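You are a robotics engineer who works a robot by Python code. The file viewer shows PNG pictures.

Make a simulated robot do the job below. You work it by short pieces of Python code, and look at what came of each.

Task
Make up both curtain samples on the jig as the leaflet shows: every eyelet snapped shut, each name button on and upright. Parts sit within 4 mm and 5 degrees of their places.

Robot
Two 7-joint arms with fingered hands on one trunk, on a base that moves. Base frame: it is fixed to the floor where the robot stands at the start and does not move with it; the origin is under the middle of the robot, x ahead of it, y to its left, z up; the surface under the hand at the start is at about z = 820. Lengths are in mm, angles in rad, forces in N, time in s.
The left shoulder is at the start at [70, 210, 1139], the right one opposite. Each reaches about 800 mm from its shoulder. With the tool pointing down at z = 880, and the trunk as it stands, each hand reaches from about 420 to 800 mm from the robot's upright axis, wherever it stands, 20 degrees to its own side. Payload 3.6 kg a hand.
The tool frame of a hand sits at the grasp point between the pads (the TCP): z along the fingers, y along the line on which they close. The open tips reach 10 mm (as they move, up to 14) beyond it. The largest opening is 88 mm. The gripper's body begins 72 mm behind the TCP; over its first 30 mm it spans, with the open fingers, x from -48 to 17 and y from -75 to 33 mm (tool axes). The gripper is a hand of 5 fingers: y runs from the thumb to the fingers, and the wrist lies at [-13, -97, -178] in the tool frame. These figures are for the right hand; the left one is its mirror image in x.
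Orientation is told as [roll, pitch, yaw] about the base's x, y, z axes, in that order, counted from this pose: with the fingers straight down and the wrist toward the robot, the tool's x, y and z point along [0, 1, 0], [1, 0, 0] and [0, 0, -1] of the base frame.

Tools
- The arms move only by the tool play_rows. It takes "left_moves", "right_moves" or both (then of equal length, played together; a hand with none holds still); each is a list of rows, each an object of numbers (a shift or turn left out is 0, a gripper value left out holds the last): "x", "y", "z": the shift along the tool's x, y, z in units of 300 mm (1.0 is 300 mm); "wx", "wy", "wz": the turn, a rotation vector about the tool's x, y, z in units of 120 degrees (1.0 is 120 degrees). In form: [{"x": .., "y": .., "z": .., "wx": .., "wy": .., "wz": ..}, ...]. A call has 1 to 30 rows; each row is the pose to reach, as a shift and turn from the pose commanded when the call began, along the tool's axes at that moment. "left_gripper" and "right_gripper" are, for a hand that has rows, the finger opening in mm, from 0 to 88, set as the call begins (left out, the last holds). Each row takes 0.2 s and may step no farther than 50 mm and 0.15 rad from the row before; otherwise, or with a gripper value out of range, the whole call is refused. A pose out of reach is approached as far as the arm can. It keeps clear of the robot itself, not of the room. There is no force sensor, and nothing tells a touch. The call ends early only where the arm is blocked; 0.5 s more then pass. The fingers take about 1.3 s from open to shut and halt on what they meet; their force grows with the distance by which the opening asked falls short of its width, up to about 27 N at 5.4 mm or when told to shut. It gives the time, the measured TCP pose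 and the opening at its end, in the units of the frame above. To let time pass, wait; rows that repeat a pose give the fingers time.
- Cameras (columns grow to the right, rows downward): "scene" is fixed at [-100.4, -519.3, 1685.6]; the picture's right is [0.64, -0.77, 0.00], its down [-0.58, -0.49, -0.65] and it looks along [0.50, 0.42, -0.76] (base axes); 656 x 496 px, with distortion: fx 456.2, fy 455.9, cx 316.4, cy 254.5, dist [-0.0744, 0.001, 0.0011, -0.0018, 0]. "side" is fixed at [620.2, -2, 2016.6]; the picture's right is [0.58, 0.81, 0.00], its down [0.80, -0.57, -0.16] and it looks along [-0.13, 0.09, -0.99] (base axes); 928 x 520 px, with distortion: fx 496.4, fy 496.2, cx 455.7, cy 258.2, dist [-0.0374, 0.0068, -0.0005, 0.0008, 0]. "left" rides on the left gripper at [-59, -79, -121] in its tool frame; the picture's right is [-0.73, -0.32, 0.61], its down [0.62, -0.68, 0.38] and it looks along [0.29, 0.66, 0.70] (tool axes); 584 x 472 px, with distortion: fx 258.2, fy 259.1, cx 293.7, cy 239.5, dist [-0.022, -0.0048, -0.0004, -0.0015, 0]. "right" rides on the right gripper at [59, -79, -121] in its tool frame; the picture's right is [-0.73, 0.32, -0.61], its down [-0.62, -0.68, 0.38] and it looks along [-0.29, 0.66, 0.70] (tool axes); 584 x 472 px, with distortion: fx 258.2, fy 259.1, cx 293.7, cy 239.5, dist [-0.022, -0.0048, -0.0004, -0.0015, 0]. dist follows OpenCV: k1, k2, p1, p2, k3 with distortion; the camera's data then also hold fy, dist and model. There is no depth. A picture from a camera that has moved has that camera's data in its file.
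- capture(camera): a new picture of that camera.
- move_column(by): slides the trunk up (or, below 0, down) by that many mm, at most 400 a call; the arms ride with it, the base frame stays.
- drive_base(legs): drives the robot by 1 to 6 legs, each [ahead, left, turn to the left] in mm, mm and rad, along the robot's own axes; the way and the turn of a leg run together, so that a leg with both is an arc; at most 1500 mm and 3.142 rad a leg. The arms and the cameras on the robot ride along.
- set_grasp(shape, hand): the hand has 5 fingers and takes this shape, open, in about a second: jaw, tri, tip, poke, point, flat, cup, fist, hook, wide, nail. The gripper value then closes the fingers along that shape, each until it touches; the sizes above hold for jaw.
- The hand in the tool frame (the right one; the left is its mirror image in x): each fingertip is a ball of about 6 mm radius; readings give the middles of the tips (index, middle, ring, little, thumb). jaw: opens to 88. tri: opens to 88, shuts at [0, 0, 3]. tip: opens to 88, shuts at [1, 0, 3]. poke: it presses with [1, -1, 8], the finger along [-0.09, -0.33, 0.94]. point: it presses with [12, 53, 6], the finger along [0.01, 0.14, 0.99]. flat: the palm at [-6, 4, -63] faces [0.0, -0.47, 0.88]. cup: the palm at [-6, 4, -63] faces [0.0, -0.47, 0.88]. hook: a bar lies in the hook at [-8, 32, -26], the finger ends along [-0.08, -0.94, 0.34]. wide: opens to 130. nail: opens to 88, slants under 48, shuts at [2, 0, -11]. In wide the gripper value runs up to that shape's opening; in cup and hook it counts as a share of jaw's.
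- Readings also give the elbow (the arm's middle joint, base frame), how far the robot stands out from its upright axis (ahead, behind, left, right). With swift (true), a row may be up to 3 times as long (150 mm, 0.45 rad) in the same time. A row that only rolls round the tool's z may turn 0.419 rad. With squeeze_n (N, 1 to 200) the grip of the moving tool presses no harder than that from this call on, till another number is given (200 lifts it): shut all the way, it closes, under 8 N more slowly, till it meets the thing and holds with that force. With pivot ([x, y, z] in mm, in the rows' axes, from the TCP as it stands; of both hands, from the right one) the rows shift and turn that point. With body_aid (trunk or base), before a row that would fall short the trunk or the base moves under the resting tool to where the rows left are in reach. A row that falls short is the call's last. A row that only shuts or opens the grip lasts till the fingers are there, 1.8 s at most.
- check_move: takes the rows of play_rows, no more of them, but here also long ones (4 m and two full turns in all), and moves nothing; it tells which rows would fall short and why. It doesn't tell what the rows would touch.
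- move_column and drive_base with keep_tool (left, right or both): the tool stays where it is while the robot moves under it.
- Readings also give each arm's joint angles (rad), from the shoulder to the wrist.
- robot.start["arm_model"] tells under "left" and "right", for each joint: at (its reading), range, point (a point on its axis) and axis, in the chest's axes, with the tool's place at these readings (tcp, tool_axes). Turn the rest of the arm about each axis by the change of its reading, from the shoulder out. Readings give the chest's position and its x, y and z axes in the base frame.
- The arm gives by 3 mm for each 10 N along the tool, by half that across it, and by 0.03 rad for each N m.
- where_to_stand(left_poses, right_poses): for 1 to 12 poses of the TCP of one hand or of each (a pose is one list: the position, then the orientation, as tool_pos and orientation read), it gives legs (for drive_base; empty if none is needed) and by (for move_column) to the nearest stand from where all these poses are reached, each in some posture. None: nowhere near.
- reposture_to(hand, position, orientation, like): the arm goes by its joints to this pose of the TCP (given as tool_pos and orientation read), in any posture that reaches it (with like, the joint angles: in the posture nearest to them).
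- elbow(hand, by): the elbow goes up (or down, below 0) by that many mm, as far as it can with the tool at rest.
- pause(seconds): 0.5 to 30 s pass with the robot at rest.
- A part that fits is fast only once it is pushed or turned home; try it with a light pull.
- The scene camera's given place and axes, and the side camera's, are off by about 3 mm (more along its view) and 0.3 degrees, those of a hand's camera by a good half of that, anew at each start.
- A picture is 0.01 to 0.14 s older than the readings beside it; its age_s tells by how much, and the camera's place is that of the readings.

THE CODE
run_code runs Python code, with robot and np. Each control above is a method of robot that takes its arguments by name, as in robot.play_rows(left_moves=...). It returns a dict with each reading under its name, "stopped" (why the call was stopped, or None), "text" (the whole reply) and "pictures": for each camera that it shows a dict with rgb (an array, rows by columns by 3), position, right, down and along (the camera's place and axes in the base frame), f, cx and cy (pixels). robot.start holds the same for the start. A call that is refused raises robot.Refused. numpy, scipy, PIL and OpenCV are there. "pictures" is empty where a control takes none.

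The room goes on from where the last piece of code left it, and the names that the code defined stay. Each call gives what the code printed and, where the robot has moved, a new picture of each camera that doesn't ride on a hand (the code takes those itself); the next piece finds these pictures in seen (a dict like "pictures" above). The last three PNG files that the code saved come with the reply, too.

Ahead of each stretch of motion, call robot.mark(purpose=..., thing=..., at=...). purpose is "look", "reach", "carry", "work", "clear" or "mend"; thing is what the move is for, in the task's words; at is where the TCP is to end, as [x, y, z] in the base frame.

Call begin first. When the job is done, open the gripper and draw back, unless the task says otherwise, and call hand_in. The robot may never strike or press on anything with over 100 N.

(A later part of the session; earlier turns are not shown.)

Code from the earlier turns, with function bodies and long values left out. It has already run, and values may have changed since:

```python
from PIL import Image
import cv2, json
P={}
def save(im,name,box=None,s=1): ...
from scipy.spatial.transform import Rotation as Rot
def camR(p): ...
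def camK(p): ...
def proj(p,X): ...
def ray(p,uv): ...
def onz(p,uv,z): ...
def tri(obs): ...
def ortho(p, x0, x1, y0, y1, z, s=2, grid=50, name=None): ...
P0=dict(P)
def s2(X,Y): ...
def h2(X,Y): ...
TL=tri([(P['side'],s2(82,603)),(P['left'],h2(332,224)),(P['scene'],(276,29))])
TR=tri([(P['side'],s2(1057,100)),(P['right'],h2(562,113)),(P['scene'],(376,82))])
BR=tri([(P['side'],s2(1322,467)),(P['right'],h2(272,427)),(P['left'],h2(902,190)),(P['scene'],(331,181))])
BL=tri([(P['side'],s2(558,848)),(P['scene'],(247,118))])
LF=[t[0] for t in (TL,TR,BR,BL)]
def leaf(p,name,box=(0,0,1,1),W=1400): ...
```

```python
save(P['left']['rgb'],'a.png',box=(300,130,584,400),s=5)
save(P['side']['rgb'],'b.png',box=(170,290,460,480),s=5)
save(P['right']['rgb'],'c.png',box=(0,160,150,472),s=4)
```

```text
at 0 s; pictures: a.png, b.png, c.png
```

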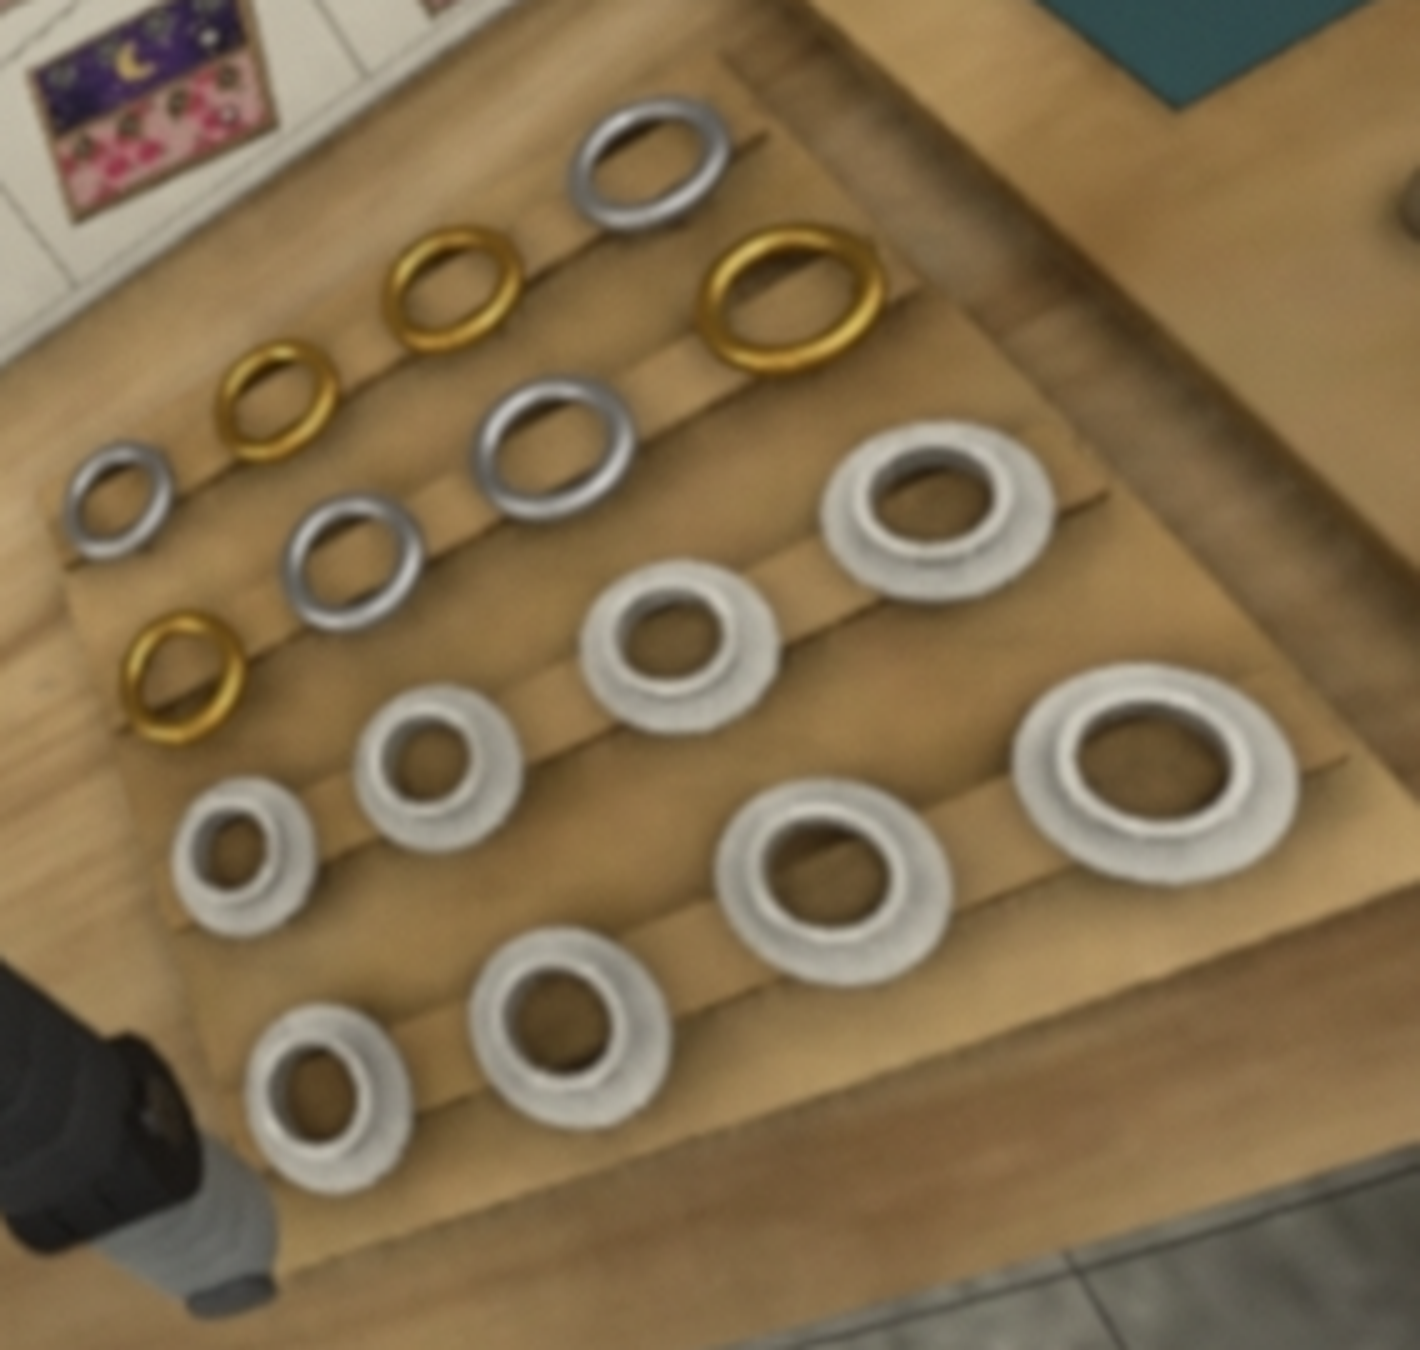

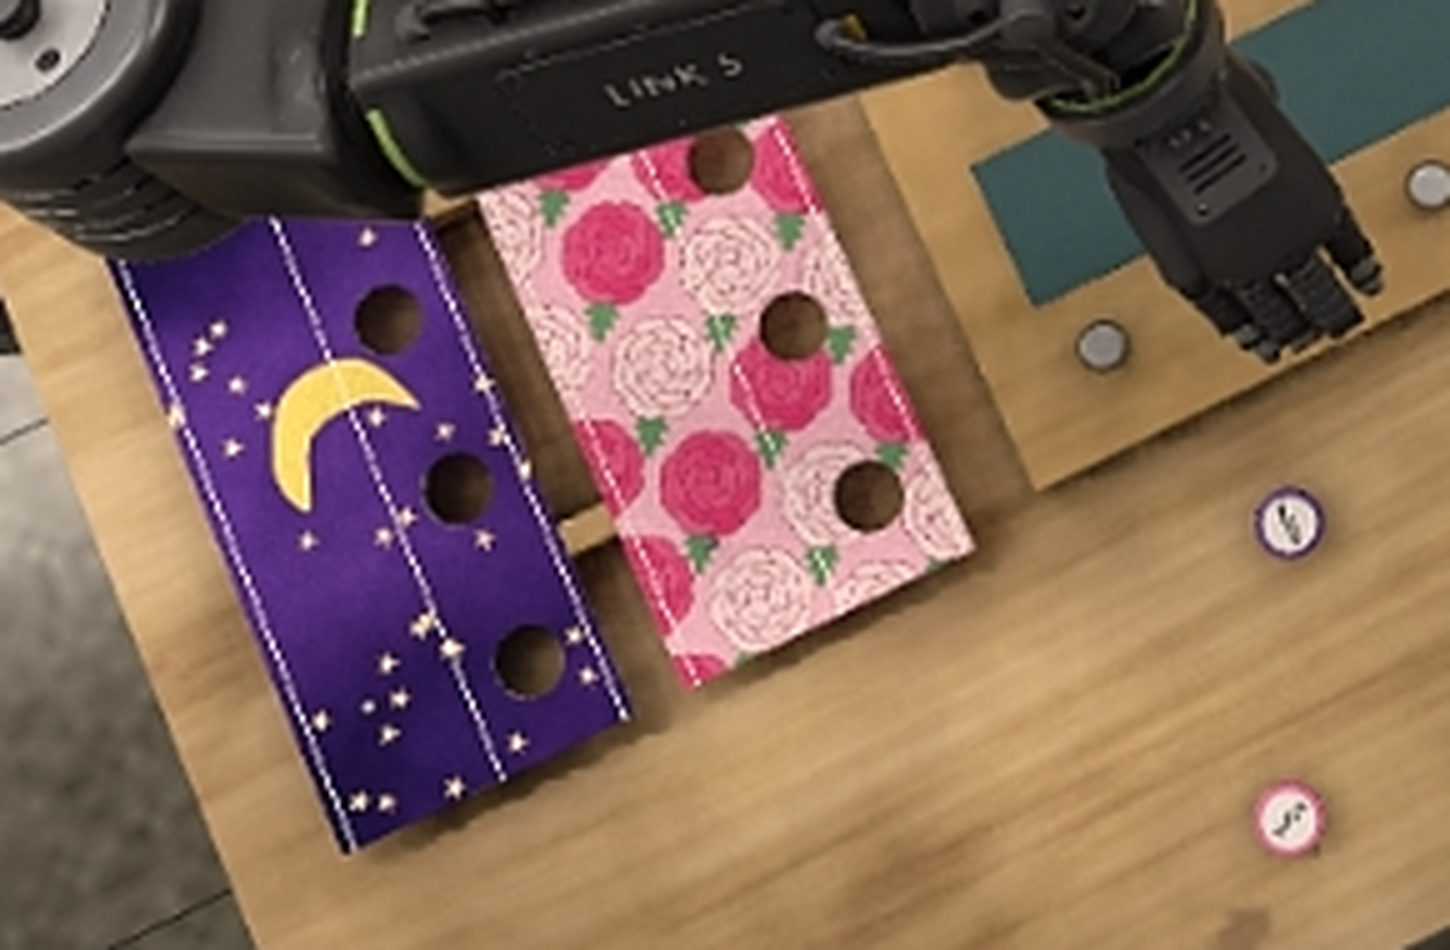

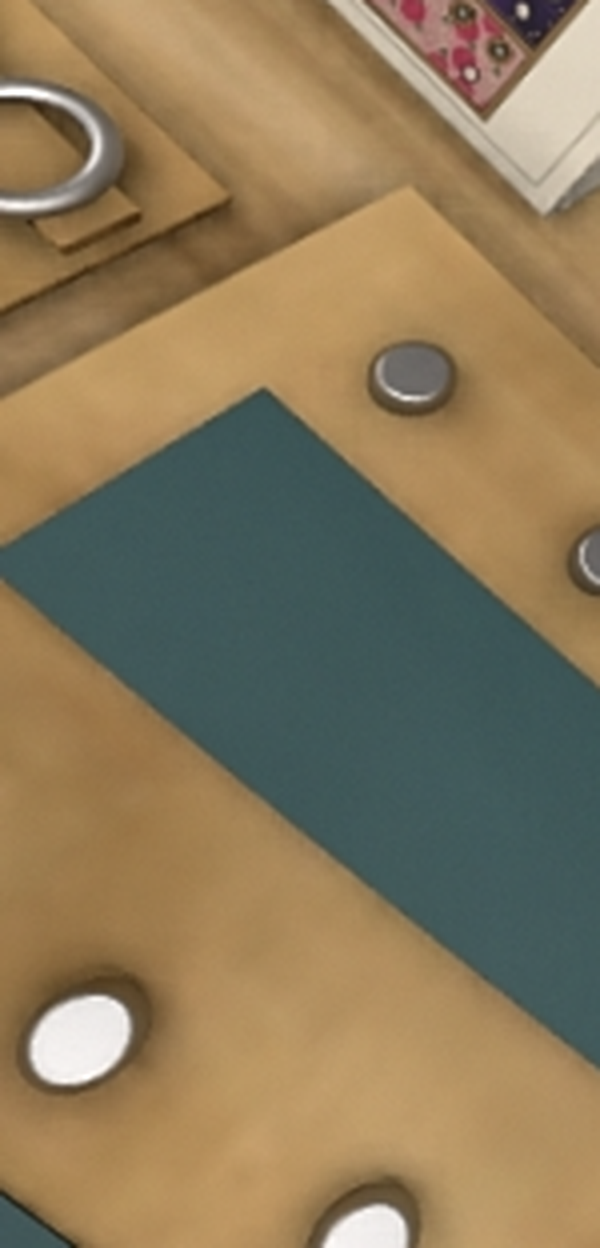

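```python
def cp(X,Y,box,s): return (box[0]+(X+.5)/s-.5, box[1]+(Y+.5)/s-.5)
sc=lambda X,Y:(P['scene'],cp(X,Y,(290,230),5))
sd=lambda X,Y:(P['side'],cp(X,Y,(170,290),5))
rt=lambda X,Y:(P['right'],cp(X,Y,(200,260),6))
scb=lambda X,Y:(P['scene'],cp(X,Y,(160,125),7))
lf=lambda X,Y:(P['left'],cp(X,Y,(300,130),5))
rtb=lambda X,Y:(P['right'],cp(X,Y,(0,160),4))
for n,o in dict(roseFL=[sc(668,117),sd(975,549),rt(610,727)],roseFR=[sc(905,298),sd(697,688),rt(928,1025)],
  moonFL=[sc(953,336),sd(632,718),rt(987,1078)],moonFR=[sc(1221,545),sd(343,855)],
  roseh4=[sc(660,202),sd(868,495),rt(624,961)],roseh3=[sc(537,299),sd(793,326)],roseh2=[sc(403,401),sd(720,160)],
  moonh4=[sc(955,436),sd(530,661)],moonh3=[sc(832,547),sd(459,488)],moonh2=[sc(698,668),sd(388,319)],
  moonstud=[sc(1077,561),sd(368,706)],rosestud=[sc(768,312),rt(790,1168)],
  rail=[sc(805,425),sd(585,528)],
  jigFR=[sc(592,112),sd(1037,490)],
  jigFL=[scb(1075,372),rtb(411,185),(P['left'],h2(888,228))],
  pad=[scb(981,490),rtb(264,387),(P['left'],h2(993,242))],
  peg=[scb(1075,474),rtb(412,372),(P['left'],h2(995,193))],
  ring=[scb(837,367),lf(651,165)],
  back=[scb(395,578),lf(1155,762)],
  bmoon=[sd(1290,522),rt(343,269)],brose=[sd(1290,819),rt(637,131)],
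  ).items(): print(n,*tri(o))
```

```text
roseFL [ 614.2 -253.7  847.6] [array([-1.2,  0.2]), array([0.2, 1.2]), array([0.6, 0.8])]
roseFR [ 591.1 -394.4  847.4] [array([-1.5,  0. ]), array([-0.7,  1.4]), array([-0. ,  0.1])]
moonFL [ 585.6 -423.1  848.6] [array([-0.8,  0.2]), array([0.3, 1. ]), array([0.5, 0.9])]
moonFR [ 558.7 -563.2  852.8] [array([-0.8,  0. ]), array([-0.4,  0.6])]
roseh4 [ 565.5 -279.4  848.4] [array([-1. ,  0.3]), array([0.5, 0.9]), array([0.9, 0.9])]
roseh3 [ 480.5 -266.4  850.5] [array([-0.9, -0. ]), array([-0.4,  0.8])]
roseh2 [ 396.7 -252.1  850.6] [array([-0.9, -0. ]), array([-0.3,  0.8])]
moonh4 [ 536.3 -448.4  850.7] [array([-1.,  0.]), array([-0.5,  0.8])]
moonh3 [ 452.4 -433.5  851.1] [array([-1.1, -0. ]), array([-0.5,  0.9])]
moonh2 [ 368.3 -419.2  851.6] [array([-1., -0.]), array([-0.4,  0.8])]
moonstud [ 510.4 -518.   854.9] [array([-0.8,  0. ]), array([-0.4,  0.7])]
rosestud [ 543.8 -351.8  847.7] [array([-0.5,  0.4]), array([ 0.7, -0.6])]
rail [ 500.6 -395.   849.3] [array([-0.5, -0. ]), array([-0.3,  0.5])]
jigFR [ 607.  -218.7  832.3] [array([-0.7, -0. ]), array([-0.3,  0.7])]
jigFL [670.7 144.7 832.5] [array([-0.8, -0.2]), array([2.1, 1.6]), array([-1. ,  0.1])]
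pad [589.1 123.3 837.5] [array([-0.7, -0.5]), array([2.6, 1.2]), array([-0.4,  0.7])]
peg [615.2  96.7 844. ] [array([-0.6, -0.7]), array([2.7, 1.1]), array([-0.1,  1.3])]
ring [608.6 217.1 835.1] [array([-0.,  0.]), array([-0.1, -0.1])]
back [400.4 253.  845.4] [array([-0.5,  0.3]), array([-0.6, -1.3])]
bmoon [ 687.3 -128.4  830.7] [array([ 0.7, -0. ]), array([0.4, 0.9])]
brose [ 796.1 -205.6  828.6] [array([ 0.6, -0. ]), array([0.3, 0.5])]
at 0 s; pictures: none, as the robot has not moved
```

```python
from scipy.optimize import least_squares, minimize
AM=robot.start['arm_model']
B0=np.array([[0,1,0],[1,0,0],[0,0,-1.]]).T
def R_of(rpy): return Rot.from_euler('xyz',rpy).as_matrix()@B0
def rpy_of(R): return Rot.from_matrix(R@B0.T).as_euler('xyz')
def fk(h,q):
    m=AM[h]; R=np.eye(3); t=np.zeros(3); pts=[]
    for i in range(7):
        a=np.array(m['axis'][i]);a/=np.linalg.norm(a); p=np.array(m['point'][i])
        pts.append(R@p+t)
        Ri=Rot.from_rotvec(a*(q[i]-m['at'][i])).as_matrix()
        t=R@(p-Ri@p)+t; R=R@Ri
    return R@np.array(m['tcp'])+t, R@np.array(m['tool_axes']).T, pts
def ik(h,pos,R,chest,head,q0=None,w=0.02):
    Rc=Rot.from_euler('z',head).as_matrix()
    pc=Rc.T@(np.array(pos)-chest); Rt=Rc.T@R
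    rg=np.array(AM[h]['range']); mid=rg.mean(1); half=(rg[:,1]-rg[:,0])/2
    if q0 is None: q0=np.array(AM[h]['at'])
    q0=np.clip(q0,rg[:,0]+1e-3,rg[:,1]-1e-3)
    def f(q):
        p,Rr,_=fk(h,q)
        return np.r_[(p-pc)/10,Rot.from_matrix(Rr@Rt.T).as_rotvec()*20,w*5*((q-mid)/half)**3]
    s=least_squares(f,q0,bounds=(rg[:,0],rg[:,1]),max_nfev=60)
    e=np.linalg.norm(s.fun[:6])*10
    marg=np.minimum(s.x-rg[:,0],rg[:,1]-s.x)
    return s.x,e,marg.min(),int(marg.argmin())+1
import time
A=np.radians(-9.6)
tasks={'left':[((401,253,845),A),((432,446,845),A),((500,436,845),A),((636,414,835),A),((608,217,835),A),((615,97,845),A),((572,-157,845),A),((452,125,845),A),((409,-129,845),A),
   ((410,-426,850),A),((438,-259,850),A),((594,-30,850),A-np.pi/2),((430,-2,850),A-np.pi/2)],
 'right':[((410,-426,850),A),((438,-259,850),A),((594,-30,850),A-np.pi/2),((430,-2,850),A-np.pi/2),((796,-206,826),A),((687,-128,826),A),((500,-130,840),A),((340,-103,840),A)]}
t0=time.time()
for chest in ([2,0,1138],[2,0,1288],[-60,0,1238]):
  print(chest)
  for h in tasks:
    for pos,yaw in tasks[h]:
        q,e,m,j=ik(h,pos,R_of([0,0,yaw]),np.array(chest),0)
        print(' ',h,pos,round(yaw,2),'err %.1f marg %.2f j%d'%(e,m,j),np.round(q,1))
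print(time.time()-t0)
```

```text
[2, 0, 1138]
  left (401, 253, 845) -0.17 err 0.0 marg 0.13 j4 [-0.9  2.1  0.2  2.4  0.4 -0.7  1.7]
  left (432, 446, 845) -0.17 err 0.0 marg 0.51 j6 [-0.5  1.2  0.4  1.9  1.2 -0.9  0. ]
  left (500, 436, 845) -0.17 err 0.0 marg 0.35 j1 [-0.8  2.   0.2  1.7  1.7 -0.2  0.2]
  left (636, 414, 835) -0.17 err 18.0 marg 0.00 j1 [-1.2  2.6  0.   1.2  0.7  0.2  1.7]
  left (608, 217, 835) -0.17 err 16.2 marg 0.00 j1 [-1.2  2.6  0.5  1.6  0.9 -0.3  1.5]
  left (615, 97, 845) -0.17 err 69.4 marg 0.00 j1 [-1.2  2.6  0.7  1.8  0.9 -0.5  1.6]
  left (572, -157, 845) -0.17 err 222.3 marg 0.00 j2 [-1.2  2.6  0.9  2.   0.7 -0.5  1.8]
  left (452, 125, 845) -0.17 err 0.5 marg 0.00 j2 [-1.2  2.6  0.6  2.2  0.6 -0.9  2. ]
  left (409, -129, 845) -0.17 err 172.1 marg 0.00 j2 [-1.2  2.6  0.9  2.3  0.7 -0.7  2. ]
  left (410, -426, 850) -0.17 err 414.4 marg 0.00 j2 [-1.2  2.6  1.1  2.3  0.7 -0.5  2. ]
  left (438, -259, 850) -0.17 err 275.1 marg 0.00 j2 [-1.2  2.6  1.   2.3  0.7 -0.6  2. ]
  left (594, -30, 850) -1.74 err 145.4 marg 0.00 j1 [-1.2  2.6  0.8  1.8  2.7 -0.3 -1.4]
  left (430, -2, 850) -1.74 err 60.1 marg 0.00 j1 [-1.2  2.6  0.8  2.   2.4 -0.3 -1.1]
  right (410, -426, 850) -0.17 err 0.0 marg 0.38 j4 [ 0.6  1.7 -1.   2.1  0.8 -0.7  1.1]
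  right (438, -259, 850) -0.17 err 0.0 marg 0.20 j6 [ 1.3  1.3 -1.7  2.3  0.6 -1.2  1.5]
  right (594, -30, 850) -1.74 err 30.4 marg 0.00 j6 [ 1.7 -0.3 -2.6  0.8  2.1 -1.4  2.6]
  right (430, -2, 850) -1.74 err 0.0 marg 0.00 j7 [ 2.  -0.3 -2.5  1.4  2.3 -1.4  3. ]
  right (796, -206, 826) -0.17 err 34.4 marg 0.16 j4 [ 1.3  0.1 -1.3  0.2  1.  -0.7  0.4]
  right (687, -128, 826) -0.17 err 0.0 marg 0.42 j6 [ 1.4  0.4 -1.7  1.1  0.9 -1.   1.1]
  right (500, -130, 840) -0.17 err 0.0 marg 0.21 j6 [ 1.7  0.6 -2.1  2.   0.7 -1.2  1.9]
  right (340, -103, 840) -0.17 err 1.5 marg 0.00 j4 [ 2.   0.2 -2.5  2.5  0.7 -1.3  2.7]
[2, 0, 1288]
  left (401, 253, 845) -0.17 err 0.0 marg 0.48 j4 [ 0.1  1.1 -0.8  2.   0.3 -0.8  0.9]
  left (432, 446, 845) -0.17 err 0.0 marg 0.84 j6 [-0.2  1.1 -0.2  1.6  1.1 -0.6 -0.1]
  left (500, 436, 845) -0.17 err 0.0 marg 0.85 j6 [ 0.3  1.1 -0.6  1.4  1.2 -0.6 -0.1]
  left (636, 414, 835) -0.17 err 130.4 marg 0.00 j1 [-1.2  2.5  0.   1.5 -0.6 -0.2  3. ]
  left (608, 217, 835) -0.17 err 132.1 marg 0.00 j1 [-1.2  2.6  0.3  1.8  0.1 -0.3  2.3]
  left (615, 97, 845) -0.17 err 170.6 marg 0.00 j1 [-1.2  2.6  0.4  1.9  0.3 -0.4  2.1]
  left (572, -157, 845) -0.17 err 303.0 marg 0.00 j1 [-1.2  2.6  0.7  2.1  0.5 -0.4  2.1]
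  left (452, 125, 845) -0.17 err 109.6 marg 0.00 j1 [-1.2  2.6  0.3  2.1  0.1 -0.5  2.3]
  left (409, -129, 845) -0.17 err 255.1 marg 0.00 j1 [-1.2  2.6  0.7  2.3  0.4 -0.5  2.2]
  left (410, -426, 850) -0.17 err 479.1 marg 0.00 j2 [-1.2  2.6  0.9  2.3  0.5 -0.5  2.2]
  left (438, -259, 850) -0.17 err 348.9 marg 0.00 j1 [-1.2  2.6  0.8  2.3  0.5 -0.5  2.1]
  left (594, -30, 850) -1.74 err 231.5 marg 0.00 j1 [-1.2  2.6  0.6  1.9  2.9 -0.2 -1.7]
  left (430, -2, 850) -1.74 err 160.3 marg 0.00 j1 [-1.2  2.6  0.5  2.1  0.3  0.1  0.9]
  right (410, -426, 850) -0.17 err 0.0 marg 0.70 j4 [ 0.3  1.4 -1.1  1.8  0.3 -0.5  1.3]
  right (438, -259, 850) -0.17 err 0.0 marg 0.37 j6 [ 0.5  1.  -1.2  2.   0.2 -1.   1.4]
  right (594, -30, 850) -1.74 err 36.2 marg 0.00 j6 [ 1.2 -0.4 -2.6  0.2  1.9 -1.4  2.4]
  right (430, -2, 850) -1.74 err 4.7 marg 0.00 j3 [ 1.5 -0.4 -2.6  1.   2.  -1.4  3. ]
  right (796, -206, 826) -0.17 err 79.4 marg 0.16 j4 [ 1.1  0.1 -1.4  0.2  0.9 -0.4  0.7]
  right (687, -128, 826) -0.17 err 0.0 marg 0.31 j4 [ 1.   0.  -1.2  0.3  0.5 -0.6  0.8]
  right (500, -130, 840) -0.17 err 0.0 marg 0.23 j6 [ 0.9  0.6 -1.6  1.7  0.3 -1.2  1.6]
  right (340, -103, 840) -0.17 err 0.0 marg 0.00 j6 [ 1.4  0.2 -2.6  2.1  0.3 -1.4  2.6]
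[-60, 0, 1238]
  left (401, 253, 845) -0.17 err 20.1 marg 0.00 j1 [-1.2  2.6  0.1  2.  -0.1 -0.5  2.5]
  left (432, 446, 845) -0.17 err 0.0 marg 0.85 j6 [ 0.3  1.2 -0.7  1.5  1.3 -0.6 -0. ]
  left (500, 436, 845) -0.17 err 44.4 marg 0.00 j1 [-1.2  2.4  0.   1.5  1.8  0.2  0.4]
  left (636, 414, 835) -0.17 err 126.8 marg 0.00 j1 [-1.2  2.6  0.1  1.4  2.   0.1  0.4]
  left (608, 217, 835) -0.17 err 124.4 marg 0.00 j1 [-1.2  2.6  0.4  1.6  0.3 -0.2  2.1]
  left (615, 97, 845) -0.17 err 164.7 marg 0.00 j1 [-1.2  2.6  0.5  1.7  0.5 -0.3  1.9]
  left (572, -157, 845) -0.17 err 293.9 marg 0.00 j1 [-1.2  2.6  0.8  2.   0.6 -0.4  1.9]
  left (452, 125, 845) -0.17 err 82.3 marg 0.00 j1 [-1.2  2.6  0.4  2.   0.3 -0.5  2.1]
  left (409, -129, 845) -0.17 err 230.7 marg 0.00 j2 [-1.2  2.6  0.7  2.2  0.5 -0.5  2.1]
  left (410, -426, 850) -0.17 err 460.9 marg 0.00 j2 [-1.2  2.6  1.   2.2  0.6 -0.5  2.1]
  left (438, -259, 850) -0.17 err 330.0 marg 0.00 j2 [-1.2  2.6  0.9  2.2  0.6 -0.5  2. ]
  left (594, -30, 850) -1.74 err 230.2 marg 0.00 j1 [-1.2  2.6  0.7  1.8  2.8 -0.2 -1.6]
  left (430, -2, 850) -1.74 err 142.1 marg 0.00 j1 [-1.2  2.6  0.6  2.   2.9 -0.2 -1.7]
  right (410, -426, 850) -0.17 err 0.0 marg 0.75 j4 [ 0.6  1.4 -1.1  1.8  0.6 -0.6  1. ]
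  right (438, -259, 850) -0.17 err 0.0 marg 0.37 j6 [ 0.9  1.  -1.5  1.9  0.4 -1.   1.4]
  right (594, -30, 850) -1.74 err 60.3 marg 0.00 j6 [ 1.3 -0.4 -2.4  0.2  1.8 -1.4  2.4]
  right (430, -2, 850) -1.74 err 5.1 marg 0.00 j6 [ 1.6 -0.4 -2.6  0.9  2.1 -1.4  2.8]
  right (796, -206, 826) -0.17 err 112.4 marg 0.16 j4 [ 1.2  0.1 -1.4  0.2  0.9 -0.4  0.7]
  right (687, -128, 826) -0.17 err 27.8 marg 0.16 j4 [ 1.2 -0.  -1.4  0.2  0.9 -0.6  0.7]
  right (500, -130, 840) -0.17 err 0.0 marg 0.31 j6 [ 1.2  0.6 -1.7  1.6  0.5 -1.1  1.6]
  right (340, -103, 840) -0.17 err 0.0 marg 0.02 j6 [ 1.4  0.5 -2.2  2.1  0.4 -1.4  2.2]
5.985012531280518
at 0 s; pictures: none, as the robot has not moved
```

```python
mir=np.array([1,1,1,1,1,1,1.])
seeds={'left':[np.array([0.6,1.0,-1.1,1.8,0.6,-0.8,0.5]),np.array([1.5,0.5,-1.8,1.8,0.8,-1.2,1.2]),np.array([0.6,1.0,-1.1,1.8,2,-0.8,-1.])]}
seeds['right']=seeds['left']
def ikb(h,pos,R,chest,head=0):
    out=[ik(h,pos,R,np.array(chest,float),head,s) for s in seeds[h]]
    return min(out,key=lambda o:o[1]-o[2])
for chest in ([2,0,1138],[2,0,1218],[2,-150,1218],[2,-300,1218]):
  print(chest)
  for pos,yaw in tasks['left']:
        q,e,m,j=ikb('left',pos,R_of([0,0,yaw]),chest)
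        print(' ',pos,round(yaw,2),'err %.1f marg %.2f j%d'%(e,m,j),np.round(q,1),np.round(fk('left',q)[2][3]+chest))
```

```text
[2, 0, 1138]
  (401, 253, 845) -0.17 err 0.0 marg 0.13 j4 [ 0.8  1.4 -1.3  2.4  0.6 -1.   1.1] [ 134.  507. 1092.]
  (432, 446, 845) -0.17 err 0.0 marg 0.61 j4 [ 0.4  1.7 -0.8  1.9  1.4 -0.5  0.2] [  82.  516. 1158.]
  (500, 436, 845) -0.17 err 0.0 marg 0.72 j6 [ 0.7  1.4 -1.   1.7  1.3 -0.7  0.1] [ 127.  509. 1096.]
  (636, 414, 835) -0.17 err 0.0 marg 0.64 j6 [ 1.1  1.  -1.3  1.1  1.4 -0.8 -0.1] [ 254.  443. 1063.]
  (608, 217, 835) -0.17 err 0.0 marg 0.53 j6 [ 1.2  0.8 -1.5  1.6  0.9 -0.9  0.8] [ 284.  418. 1068.]
  (615, 97, 845) -0.17 err 0.0 marg 0.45 j6 [ 1.4  0.6 -1.7  1.5  0.9 -1.   1. ] [ 340.  346. 1087.]
  (572, -157, 845) -0.17 err 0.0 marg 0.24 j2 [ 1.4 -0.2 -1.8  1.1  0.9 -1.1  1.3] [ 364.  132. 1091.]
  (452, 125, 845) -0.17 err 0.0 marg 0.26 j6 [ 1.5  0.9 -1.9  2.2  0.6 -1.2  1.5] [ 288.  424. 1110.]
  (409, -129, 845) -0.17 err 0.0 marg 0.21 j6 [ 1.8 -0.1 -2.1  1.8  0.9 -1.2  2.1] [ 367.  140. 1181.]
  (410, -426, 850) -0.17 err 121.7 marg 0.00 j2 [ 1.1 -0.4 -1.6  1.2  0.4 -1.1  1.5] [ 309.   62. 1013.]
  (438, -259, 850) -0.17 err 1.9 marg 0.00 j2 [ 1.3 -0.4 -1.7  1.2  0.7 -1.4  1.5] [ 329.   62. 1062.]
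  (594, -30, 850) -1.74 err 0.0 marg 0.22 j6 [ 1.4  0.1 -1.5  0.7  2.  -1.2 -1.3] [ 371.  205. 1075.]
  (430, -2, 850) -1.74 err 0.0 marg 0.50 j6 [ 1.3  0.6 -1.6  1.8  1.7 -0.9 -0.7] [ 333.  353. 1069.]
[2, 0, 1218]
  (401, 253, 845) -0.17 err 0.0 marg 0.29 j4 [ 0.5  1.3 -1.1  2.2  0.4 -0.9  1.1] [ 134.  495. 1124.]
  (432, 446, 845) -0.17 err 0.0 marg 0.75 j4 [ 0.3  1.5 -0.9  1.8  1.2 -0.4  0.3] [  98.  514. 1185.]
  (500, 436, 845) -0.17 err 0.0 marg 0.95 j4 [ 1.   1.3 -1.5  1.6  1.3 -0.4  0.2] [ 153.  500. 1165.]
  (636, 414, 835) -0.17 err 0.0 marg 0.79 j6 [ 1.   0.8 -1.2  0.9  1.5 -0.6 -0.3] [ 267.  418. 1107.]
  (608, 217, 835) -0.17 err 0.0 marg 0.61 j6 [ 1.   0.7 -1.3  1.4  0.8 -0.8  0.7] [ 276.  397. 1089.]
  (615, 97, 845) -0.17 err 0.0 marg 0.50 j6 [ 1.1  0.5 -1.5  1.4  0.7 -0.9  1. ] [ 326.  330. 1098.]
  (572, -157, 845) -0.17 err 0.0 marg 0.19 j2 [ 1.1 -0.2 -1.6  0.9  0.6 -1.   1.2] [ 337.  117. 1096.]
  (452, 125, 845) -0.17 err 0.0 marg 0.28 j6 [ 1.1  0.8 -1.7  2.1  0.4 -1.1  1.4] [ 266.  418. 1107.]
  (409, -129, 845) -0.17 err 0.0 marg 0.15 j6 [ 1.4 -0.1 -2.1  1.7  0.7 -1.3  2. ] [ 367.  150. 1166.]
  (410, -426, 850) -0.17 err 125.4 marg 0.00 j2 [ 0.9 -0.4 -1.6  1.1  0.2 -1.   1.5] [ 276.   62. 1044.]
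  (438, -259, 850) -0.17 err 5.1 marg 0.00 j2 [ 1.  -0.4 -1.6  1.1  0.3 -1.3  1.4] [ 292.   62. 1064.]
  (594, -30, 850) -1.74 err 1.6 marg 0.17 j4 [ 1.2 -0.1 -1.2  0.2  1.8 -1.2 -1.6] [ 352.  136. 1120.]
  (430, -2, 850) -1.74 err 0.0 marg 0.57 j6 [ 1.1  0.5 -1.6  1.6  1.6 -0.8 -0.8] [ 322.  340. 1101.]
[2, -150, 1218]
  (401, 253, 845) -0.17 err 0.0 marg 0.55 j4 [ 0.2  1.6 -0.9  2.   0.7 -0.4  0.8] [  92.  366. 1201.]
  (432, 446, 845) -0.17 err 0.0 marg 0.68 j5 [ 0.2  1.4 -0.7  1.2  2.2 -0.6 -0.9] [ 106.  359. 1157.]
  (500, 436, 845) -0.17 err 0.0 marg 0.63 j5 [ 0.9  1.2 -1.4  0.9  2.2 -0.6 -0.9] [ 172.  340. 1147.]
  (636, 414, 835) -0.17 err 32.6 marg 0.16 j4 [ 1.1  0.7 -1.6  0.2  2.4 -0.7 -1.1] [ 296.  240. 1115.]
  (608, 217, 835) -0.17 err 0.0 marg 0.83 j6 [ 1.   0.9 -1.4  1.2  1.2 -0.6  0.2] [ 245.  291. 1117.]
  (615, 97, 845) -0.17 err 0.0 marg 0.63 j6 [ 1.   0.8 -1.3  1.4  0.9 -0.8  0.6] [ 271.  257. 1096.]
  (572, -157, 845) -0.17 err 0.0 marg 0.39 j6 [ 1.2  0.3 -1.7  1.4  0.6 -1.   1.3] [ 352.  120. 1111.]
  (452, 125, 845) -0.17 err 0.0 marg 0.47 j4 [ 0.6  1.2 -1.2  2.   0.5 -0.8  0.9] [ 154.  338. 1120.]
  (409, -129, 845) -0.17 err 0.0 marg 0.13 j6 [ 1.4  0.4 -2.1  2.1  0.4 -1.3  1.9] [ 354.  157. 1156.]
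  (410, -426, 850) -0.17 err 14.3 marg 0.00 j2 [ 0.9 -0.4 -1.6  1.1  0.3 -1.4  1.4] [ 283.  -88. 1052.]
  (438, -259, 850) -0.17 err 0.0 marg 0.19 j6 [ 1.4 -0.  -2.1  1.7  0.7 -1.2  1.9] [ 371.   26. 1166.]
  (594, -30, 850) -1.74 err 0.0 marg 0.18 j6 [ 1.2  0.3 -1.5  0.7  2.1 -1.2 -1.6] [ 352.  129. 1117.]
  (430, -2, 850) -1.74 err 0.0 marg 0.47 j6 [ 1.1  0.9 -1.5  1.7  1.8 -0.9 -1.2] [ 256.  282. 1117.]
[2, -300, 1218]
  (401, 253, 845) -0.17 err 0.0 marg 0.58 j6 [-0.4  1.1  0.3  1.5  1.5 -0.8 -0.6] [  38.  184. 1083.]
  (432, 446, 845) -0.17 err 40.7 marg 0.16 j4 [ 0.9  1.1 -1.4  0.2  2.6 -0.9 -1.5] [ 197.  172. 1122.]
  (500, 436, 845) -0.17 err 58.1 marg 0.16 j4 [ 0.9  1.  -0.6  0.2  1.8 -0.9 -1.4] [ 225.  157. 1123.]
  (636, 414, 835) -0.17 err 110.1 marg 0.16 j4 [ 1.   0.8 -0.7  0.2  1.7 -0.6 -1.2] [ 269.  122. 1120.]
  (608, 217, 835) -0.17 err 0.0 marg 0.44 j4 [ 0.9  0.8 -0.7  0.5  1.5 -0.8 -0.8] [ 270.  107. 1094.]
  (615, 97, 845) -0.17 err 0.0 marg 0.81 j6 [ 1.   0.9 -1.3  1.1  1.4 -0.6 -0. ] [ 246.  141. 1120.]
  (572, -157, 845) -0.17 err 0.0 marg 0.49 j6 [ 1.1  0.7 -1.5  1.6  0.6 -0.9  1. ] [ 294.   84. 1101.]
  (452, 125, 845) -0.17 err 0.0 marg 0.76 j4 [ 0.3  1.4 -0.8  1.8  1.1 -0.5  0.3] [ 108.  209. 1163.]
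  (409, -129, 845) -0.17 err 0.0 marg 0.28 j4 [ 0.8  1.  -1.5  2.2  0.3 -1.1  1.3] [ 204.  159. 1099.]
  (410, -426, 850) -0.17 err 0.0 marg 0.15 j6 [ 1.5 -0.1 -2.1  1.7  0.7 -1.3  2. ] [ 369. -149. 1173.]
  (438, -259, 850) -0.17 err 0.0 marg 0.19 j6 [ 1.3  0.5 -2.   2.   0.4 -1.2  1.7] [ 339.   38. 1144.]
  (594, -30, 850) -1.74 err 3.5 marg 0.00 j6 [ 1.3  0.4 -2.2  0.3  2.9 -1.4 -2.1] [ 351.   -3. 1129.]
  (430, -2, 850) -1.74 err 0.0 marg 0.31 j6 [ 1.1  1.1 -1.5  1.5  2.1 -1.1 -1.6] [ 204.  176. 1146.]
at 0 s; pictures: none, as the robot has not moved
```

```python
def zoom(p,c,half,z,s=10,rot=0.):
    n=int(2*half*s); g=(np.arange(n)+.5)/s-half
    a,b=np.meshgrid(-g,-g,indexing='ij')
    X=c[0]+a*np.cos(rot)-b*np.sin(rot); Y=c[1]+a*np.sin(rot)+b*np.cos(rot)
    uv=proj(p,np.stack([X,Y,np.full_like(X,z)],-1)).astype(np.float32)
    return cv2.remap(p['rgb'],uv[...,0],uv[...,1],cv2.INTER_CUBIC)
def sheet(ims,name,cols=4):
    h=max(i.shape[0] for i in ims);w=max(i.shape[1] for i in ims)
    rows=(len(ims)+cols-1)//cols
    o=np.zeros((rows*h,min(cols,len(ims))*w,3),np.uint8)
    for k,i in enumerate(ims): o[k//cols*h:k//cols*h+i.shape[0],k%cols*w:k%cols*w+i.shape[1]]=i
    Image.fromarray(o).save(name)
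def ticks(im,s,step=5):
    im=im.copy();n=im.shape[0];c=n//2
    for k in range(-int(c/s/step),int(c/s/step)+1):
        d=int(round(c+k*step*s))
        cv2.circle(im,(d,c),1,(255,0,0),-1);cv2.circle(im,(c,d),1,(255,0,0),-1)
    return im
ims=[ticks(zoom(P[c],xy,35,z,s=6),6) for c,xy,z in [('left',(400,253),833),('left',(400,253),842),('scene',(400,253),833),('side',(394,253),833),
   ('right',(441,42),832),('right',(615,99),832),('right',(565,-281),850),('left',(540,226),834)]]
sheet(ims,'a.png')
ims=[zoom(P[c],xy,22,829,s=9,rot=A) for c,xy in [('right',(687,-128)),('side',(687,-130)),('right',(796,-205)),('side',(796,-206))]]
sheet(ims,'b.png')
```

```text
at 0 s; pictures: a.png, b.png
```

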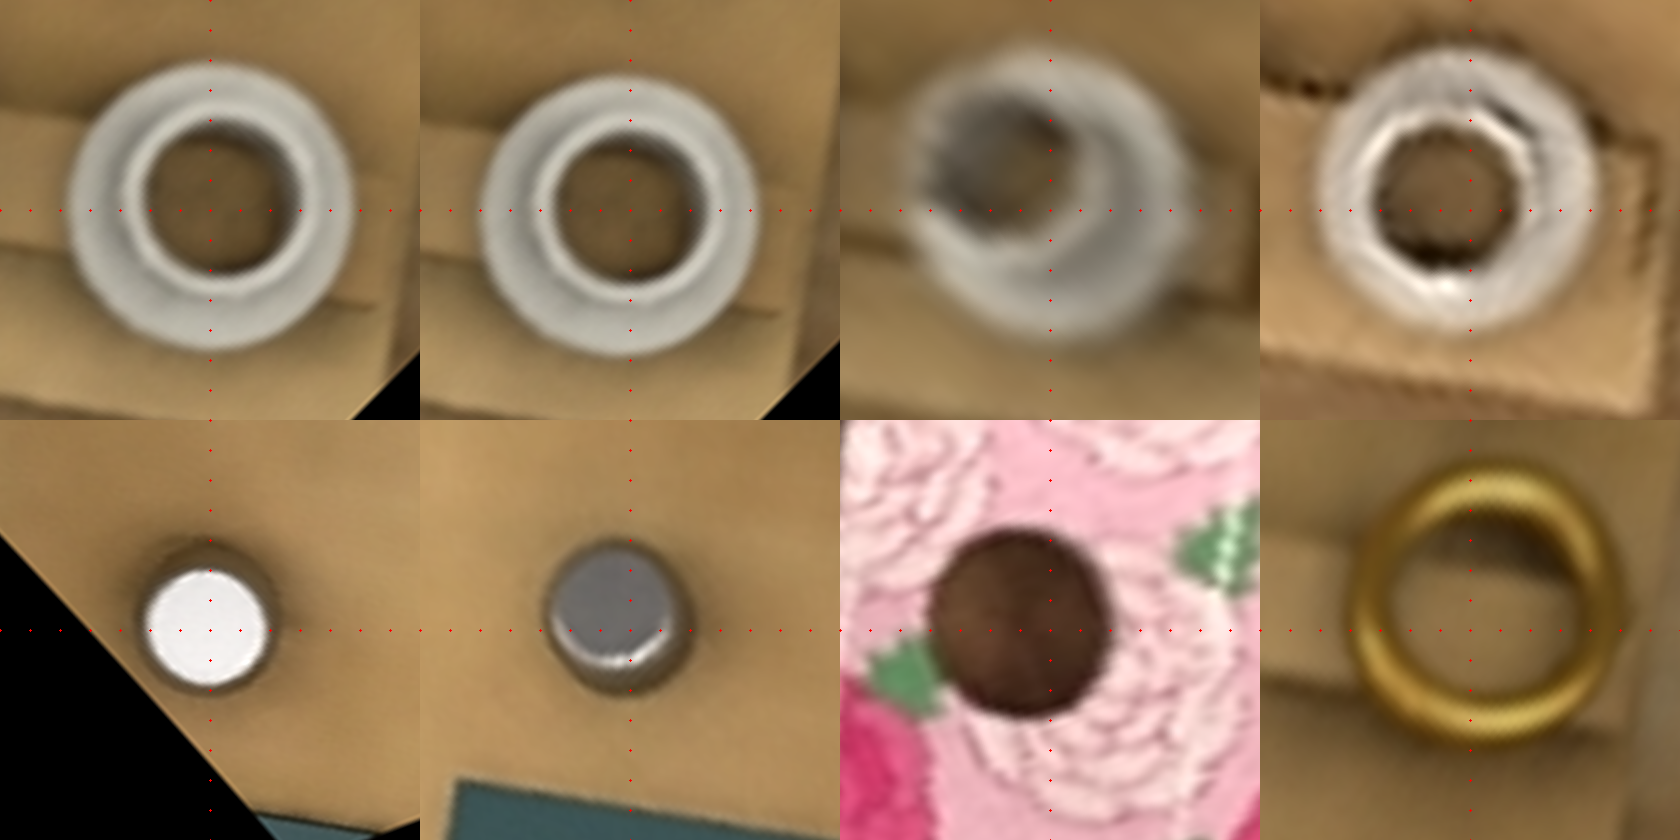

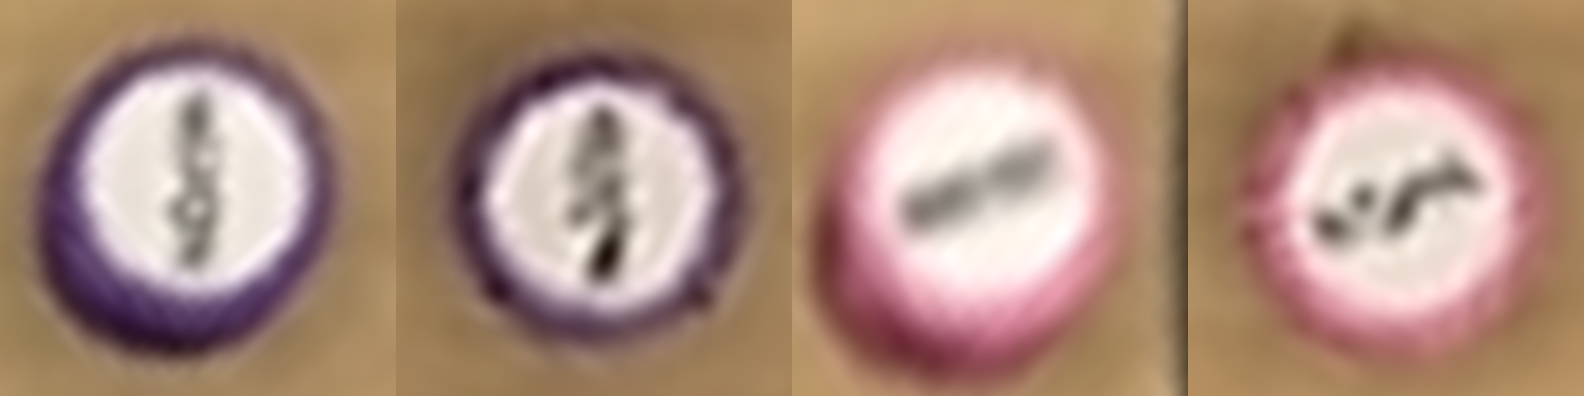

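```python
ST={'r':robot.start}
CMD={h:(np.array(robot.start[h+'_tool_pos']),R_of([0,0,0])) for h in ('left','right')}
def pose(h,r=None):
    r=r or ST['r']; return np.array(r[h+'_tool_pos'],float),R_of(r[h+'_orientation'])
def tips(h,r=None):
    r=r or ST['r']; p,R=pose(h,r); return p+np.array(r[h+'_fingertips'])@R.T
def show(h,r=None):
    r=r or ST['r']
    print(h,r[h+'_tool_pos'],r[h+'_orientation'],'grip',r[h+'_grip_width'],'cmd',np.round(CMD[h][0],1),'q',r[h+'_joint angles'],'t',r['clock'],'stop',r['stopped'])
    print('   tips',r[h+'_fingertips'],'chest',r['chest position'])
def mkrows(h,poses):
    p0,R0=CMD[h]; rows=[]
    for p,R in poses:
        d=R0.T@(np.array(p)-p0)/300; w=Rot.from_matrix(R0.T@R).as_rotvec()/np.radians(120)
        rows.append(dict(x=float(d[0]),y=float(d[1]),z=float(d[2]),wx=float(w[0]),wy=float(w[1]),wz=float(w[2])))
    return rows
def path(h,wps,v=42,w=0.12,n=None,blend=20,endstep=None):
    # rounded polyline through wps [(pos,R)], eased at both ends
    pts=[CMD[h]]+[(np.array(p,float),R) for p,R in wps]
    R0=pts[0][1]
    V=np.array([np.r_[p,Rot.from_matrix(R@R0.T).as_rotvec()*(v/w)] for p,R in pts])
    D=[V[0]]
    for i in range(1,len(V)-1):
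        a=V[i]-V[i-1];b=V[i+1]-V[i];la=np.linalg.norm(a);lb=np.linalg.norm(b)
        if la<1e-6 or lb<1e-6: D.append(V[i]); continue
        r=min(blend,la*.5,lb*.5); s=V[i]-a/la*r; e=V[i]+b/lb*r
        for t in np.linspace(0,1,9): D.append((1-t)**2*s+2*t*(1-t)*V[i]+t*t*e)
    D.append(V[-1]); D=np.array(D)
    d=np.diff(D,axis=0); ds=np.maximum(np.linalg.norm(d[:,:3],axis=1),np.linalg.norm(d[:,3:],axis=1))+1e-9
    S=np.r_[0,np.cumsum(ds)]; L=S[-1]
    def prof(n):
        k=np.arange(n); a=np.minimum(np.minimum((k+1)/2.5,(n-k)/3.0),1.0); return a/a.sum()*L
    if n is None:
        n=1
        while prof(n).max()>v: n+=1
    s=np.cumsum(prof(n))
    out=[]
    for si in s:
        x=np.array([np.interp(si,S,D[:,j]) for j in range(6)])
        out.append((x[:3],Rot.from_rotvec(x[3:]/(v/w)).as_matrix()@R0))
    return out
LOG=[]
def play(left=None,right=None,lg=None,rg=None,**kw):
    a={}
    if left and right:
        n=max(len(left),len(right)); left=left+[left[-1]]*(n-len(left)); right=right+[right[-1]]*(n-len(right))
    if left: a['left_moves']=mkrows('left',left)
    if right: a['right_moves']=mkrows('right',right)
    if lg is not None: a['left_gripper']=float(lg)
    if rg is not None: a['right_gripper']=float(rg)
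    r=robot.play_rows(**a,**kw); ST['r']=r; LOG.append({k:v for k,v in r.items() if k!='pictures'})
    if left: CMD['left']=(np.array(left[-1][0],float),left[-1][1])
    if right: CMD['right']=(np.array(right[-1][0],float),right[-1][1])
    if r['stopped']: print('STOPPED',r['stopped'],r['text'][:600])
    return r
def check(left=None,right=None):
    a={}
    if left: a['left_moves']=mkrows('left',left)
    if right: a['right_moves']=mkrows('right',right)
    r=robot.check_move(**a); print(r['text'][:900]); return r
PICS=[]
def cap(c,tag=''):
    r=robot.capture(camera=c); p=r['pictures'][c]
    p['tag']=tag;p['cam']=c
    if c in('left','right'):
        p['tool']=pose(c,r if c+'_tool_pos' in r else None); p['tips']=np.array((r if c+'_fingertips' in r else ST['r'])[c+'_fingertips'])
    PICS.append(p); return p
for c in ('left','right'): P0[c]['tool']=pose(c); P0[c]['cam']=c
def Y(yaw): return R_of([0,0,yaw])
robot.mark(purpose='reach',thing='first eyelet back',at=[400,253,845])
r=robot.set_grasp(shape='tri',hand='left'); ST['r']=r; show('left')
print(r['text'])
p=cap('left'); save(p['rgb'],'a.png',s=2)
```

```text
left [414.6, 387.6, 1069.2] [-0.002, 0.002, -0.001] grip 86.3 cmd [ 415.1  387.7 1069.1] q [-0.723, 1.475, 1.166, 2.176, 1.438, -1.415, 0.525] t 0.9 stop None
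   tips [[-6.5, 49.7, 1.5], [6.7, 50.1, 3.4], [20.7, -5.7, -43.5], [31.4, -7.5, -46.7], [-0.7, -50.2, 1.0]] chest [2.6, 1.3, 1138.0]
clock: 0.9
left_tool_pos: [414.6, 387.6, 1069.2]
left_orientation: [-0.002, 0.002, -0.001]
left_grip_width: 86.3
left_shape: tri
left_fingertips: [[-6.5, 49.7, 1.5], [6.7, 50.1, 3.4], [20.7, -5.7, -43.5], [31.4, -7.5, -46.7], [-0.7, -50.2, 1.0]]
left_joint angles: [-0.723, 1.475, 1.166, 2.176, 1.438, -1.415, 0.525]
left_elbow: [77.2, 517.4, 1131.0]
right_tool_pos: [567.0, -32.2, 1107.3]
right_orientation: [-0.002, 0.001, 0.001]
right_grip_width: 87.4
right_shape: jaw
right_fingertips: [[5.6, 49.1, 2.1], [-8.8, 50.5, 2.9], [-22.6, 50.5, -0.1], [-36.5, 48.3, -16.4], [-0.2, -50.2, 1.6]]
right_joint angles: [1.984, 0.41, -1.648, 1.618, 1.347, -1.414, 1.232]
right_elbow: [340.5, -306.5, 1254.7]
trunk travel left (down, up): [-675.0, 265.0]
robot x, y, heading: [-1.1, 0.1, -0.005]
stands out: [631.0, 267.0, 585.0, 368.0]
chest position: [2.6, 1.3, 1138.0]
chest axes: [[1.0, 0.0, -0.0023], [0.0, 1.0, -0.0013], [0.0023, 0.0013, 1.0]]
at 1 s; pictures: scene, side, a.png
```

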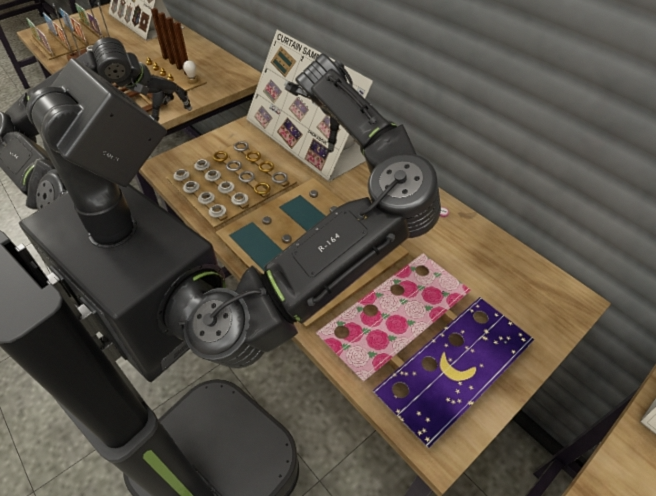

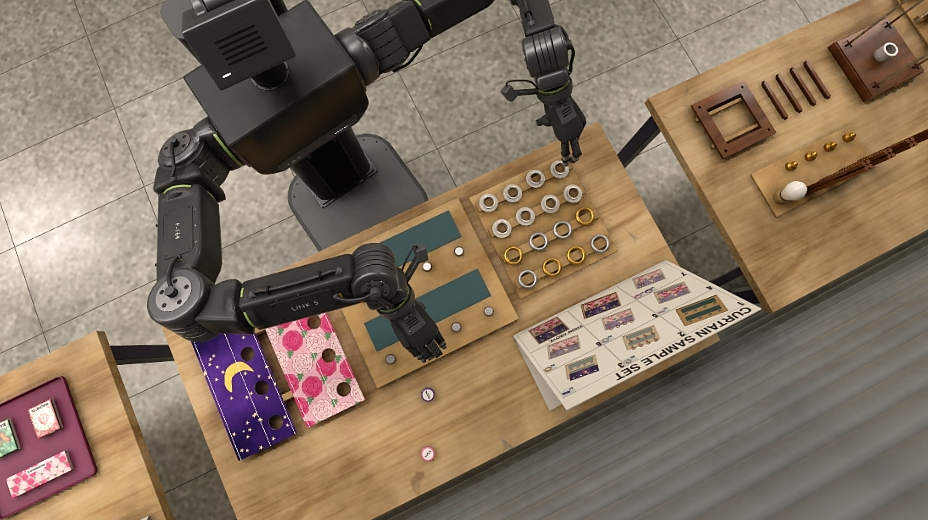

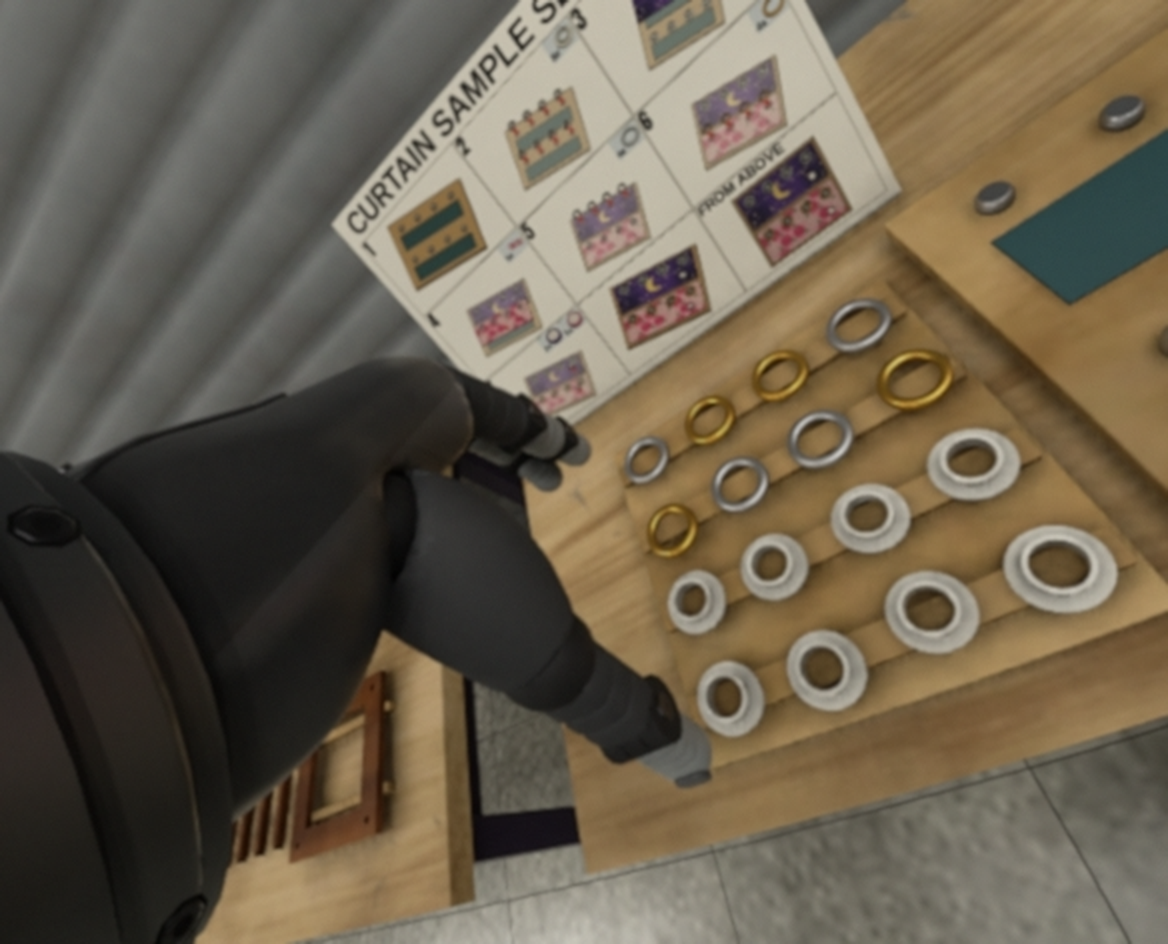

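```python
YB=-0.45
check(left=[(np.array([469,246,900.]),Y(YB)),(np.array([469,246,850.]),Y(YB)),(np.array([469,246,890.]),Y(YB)),(np.array([572,-157,880.]),Y(YB)),(np.array([572,-157,848.]),Y(YB)),
 (np.array([572,-157,890.]),Y(YB)),(np.array([401,253,880.]),Y(YB)),(np.array([401,253,848.]),Y(YB)),(np.array([409,-129,880.]),Y(YB)),(np.array([409,-129,848.]),Y(YB)),(np.array([432,446,880.]),Y(YB)),(np.array([432,446,848.]),Y(YB))])
check(right=[(np.array([470,-420,1030.]),Y(0.6))])
for pos in [(401,253,848),(432,446,848),(409,-129,848),(572,-157,848),(636,414,840),(452,125,848)]:
    for yw in (-0.17,-0.45,-0.7):
        q,e,m,j=ikb('left',pos,Y(yw),[2,0,1138]); print(pos,yw,'err %.1f marg %.2f j%d'%(e,m,j))
```

```text
left hand would fall short: row 4, 5, 6, 7, 9, 10, 11 (row 4: joint 1, 2 at its end (1 is at the shoulder); short by 253.0 mm and 0.0 rad; another posture of the arm reaches the last pose; with body_aid the robot looks for a place from which the rows are in reach)
left fingertips at the last pose, as now bent (base frame): [[473.0, 418.0, 848.0], [480.0, 430.0, 847.0], [436.0, 467.0, 893.0], [439.0, 476.0, 897.0], [387.0, 467.0, 849.0]]
every row is in reach
right fingertips at the last pose, as now bent (base frame): [[507.0, -389.0, 1029.0], [515.0, -400.0, 1028.0], [523.0, -411.0, 1031.0], [529.0, -423.0, 1047.0], [428.0, -449.0, 1030.0]]
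(401, 253, 848) -0.17 err 0.0 marg 0.12 j4
(401, 253, 848) -0.45 err 0.0 marg 0.19 j4
(401, 253, 848) -0.7 err 0.0 marg 0.26 j4
(432, 446, 848) -0.17 err 0.0 marg 0.61 j4
(432, 446, 848) -0.45 err 0.0 marg 0.72 j4
(432, 446, 848) -0.7 err 0.0 marg 0.70 j6
(409, -129, 848) -0.17 err 0.0 marg 0.21 j6
(409, -129, 848) -0.45 err 0.0 marg 0.29 j6
(409, -129, 848) -0.7 err 0.0 marg 0.37 j6
(572, -157, 848) -0.17 err 0.0 marg 0.24 j2
(572, -157, 848) -0.45 err 0.0 marg 0.33 j2
(572, -157, 848) -0.7 err 0.0 marg 0.37 j2
(636, 414, 840) -0.17 err 0.0 marg 0.63 j6
(636, 414, 840) -0.45 err 0.0 marg 0.55 j6
(636, 414, 840) -0.7 err 0.0 marg 0.35 j6
(452, 125, 848) -0.17 err 0.0 marg 0.26 j6
(452, 125, 848) -0.45 err 0.0 marg 0.31 j4
(452, 125, 848) -0.7 err 0.0 marg 0.36 j4
at 1 s; pictures: scene, side
```

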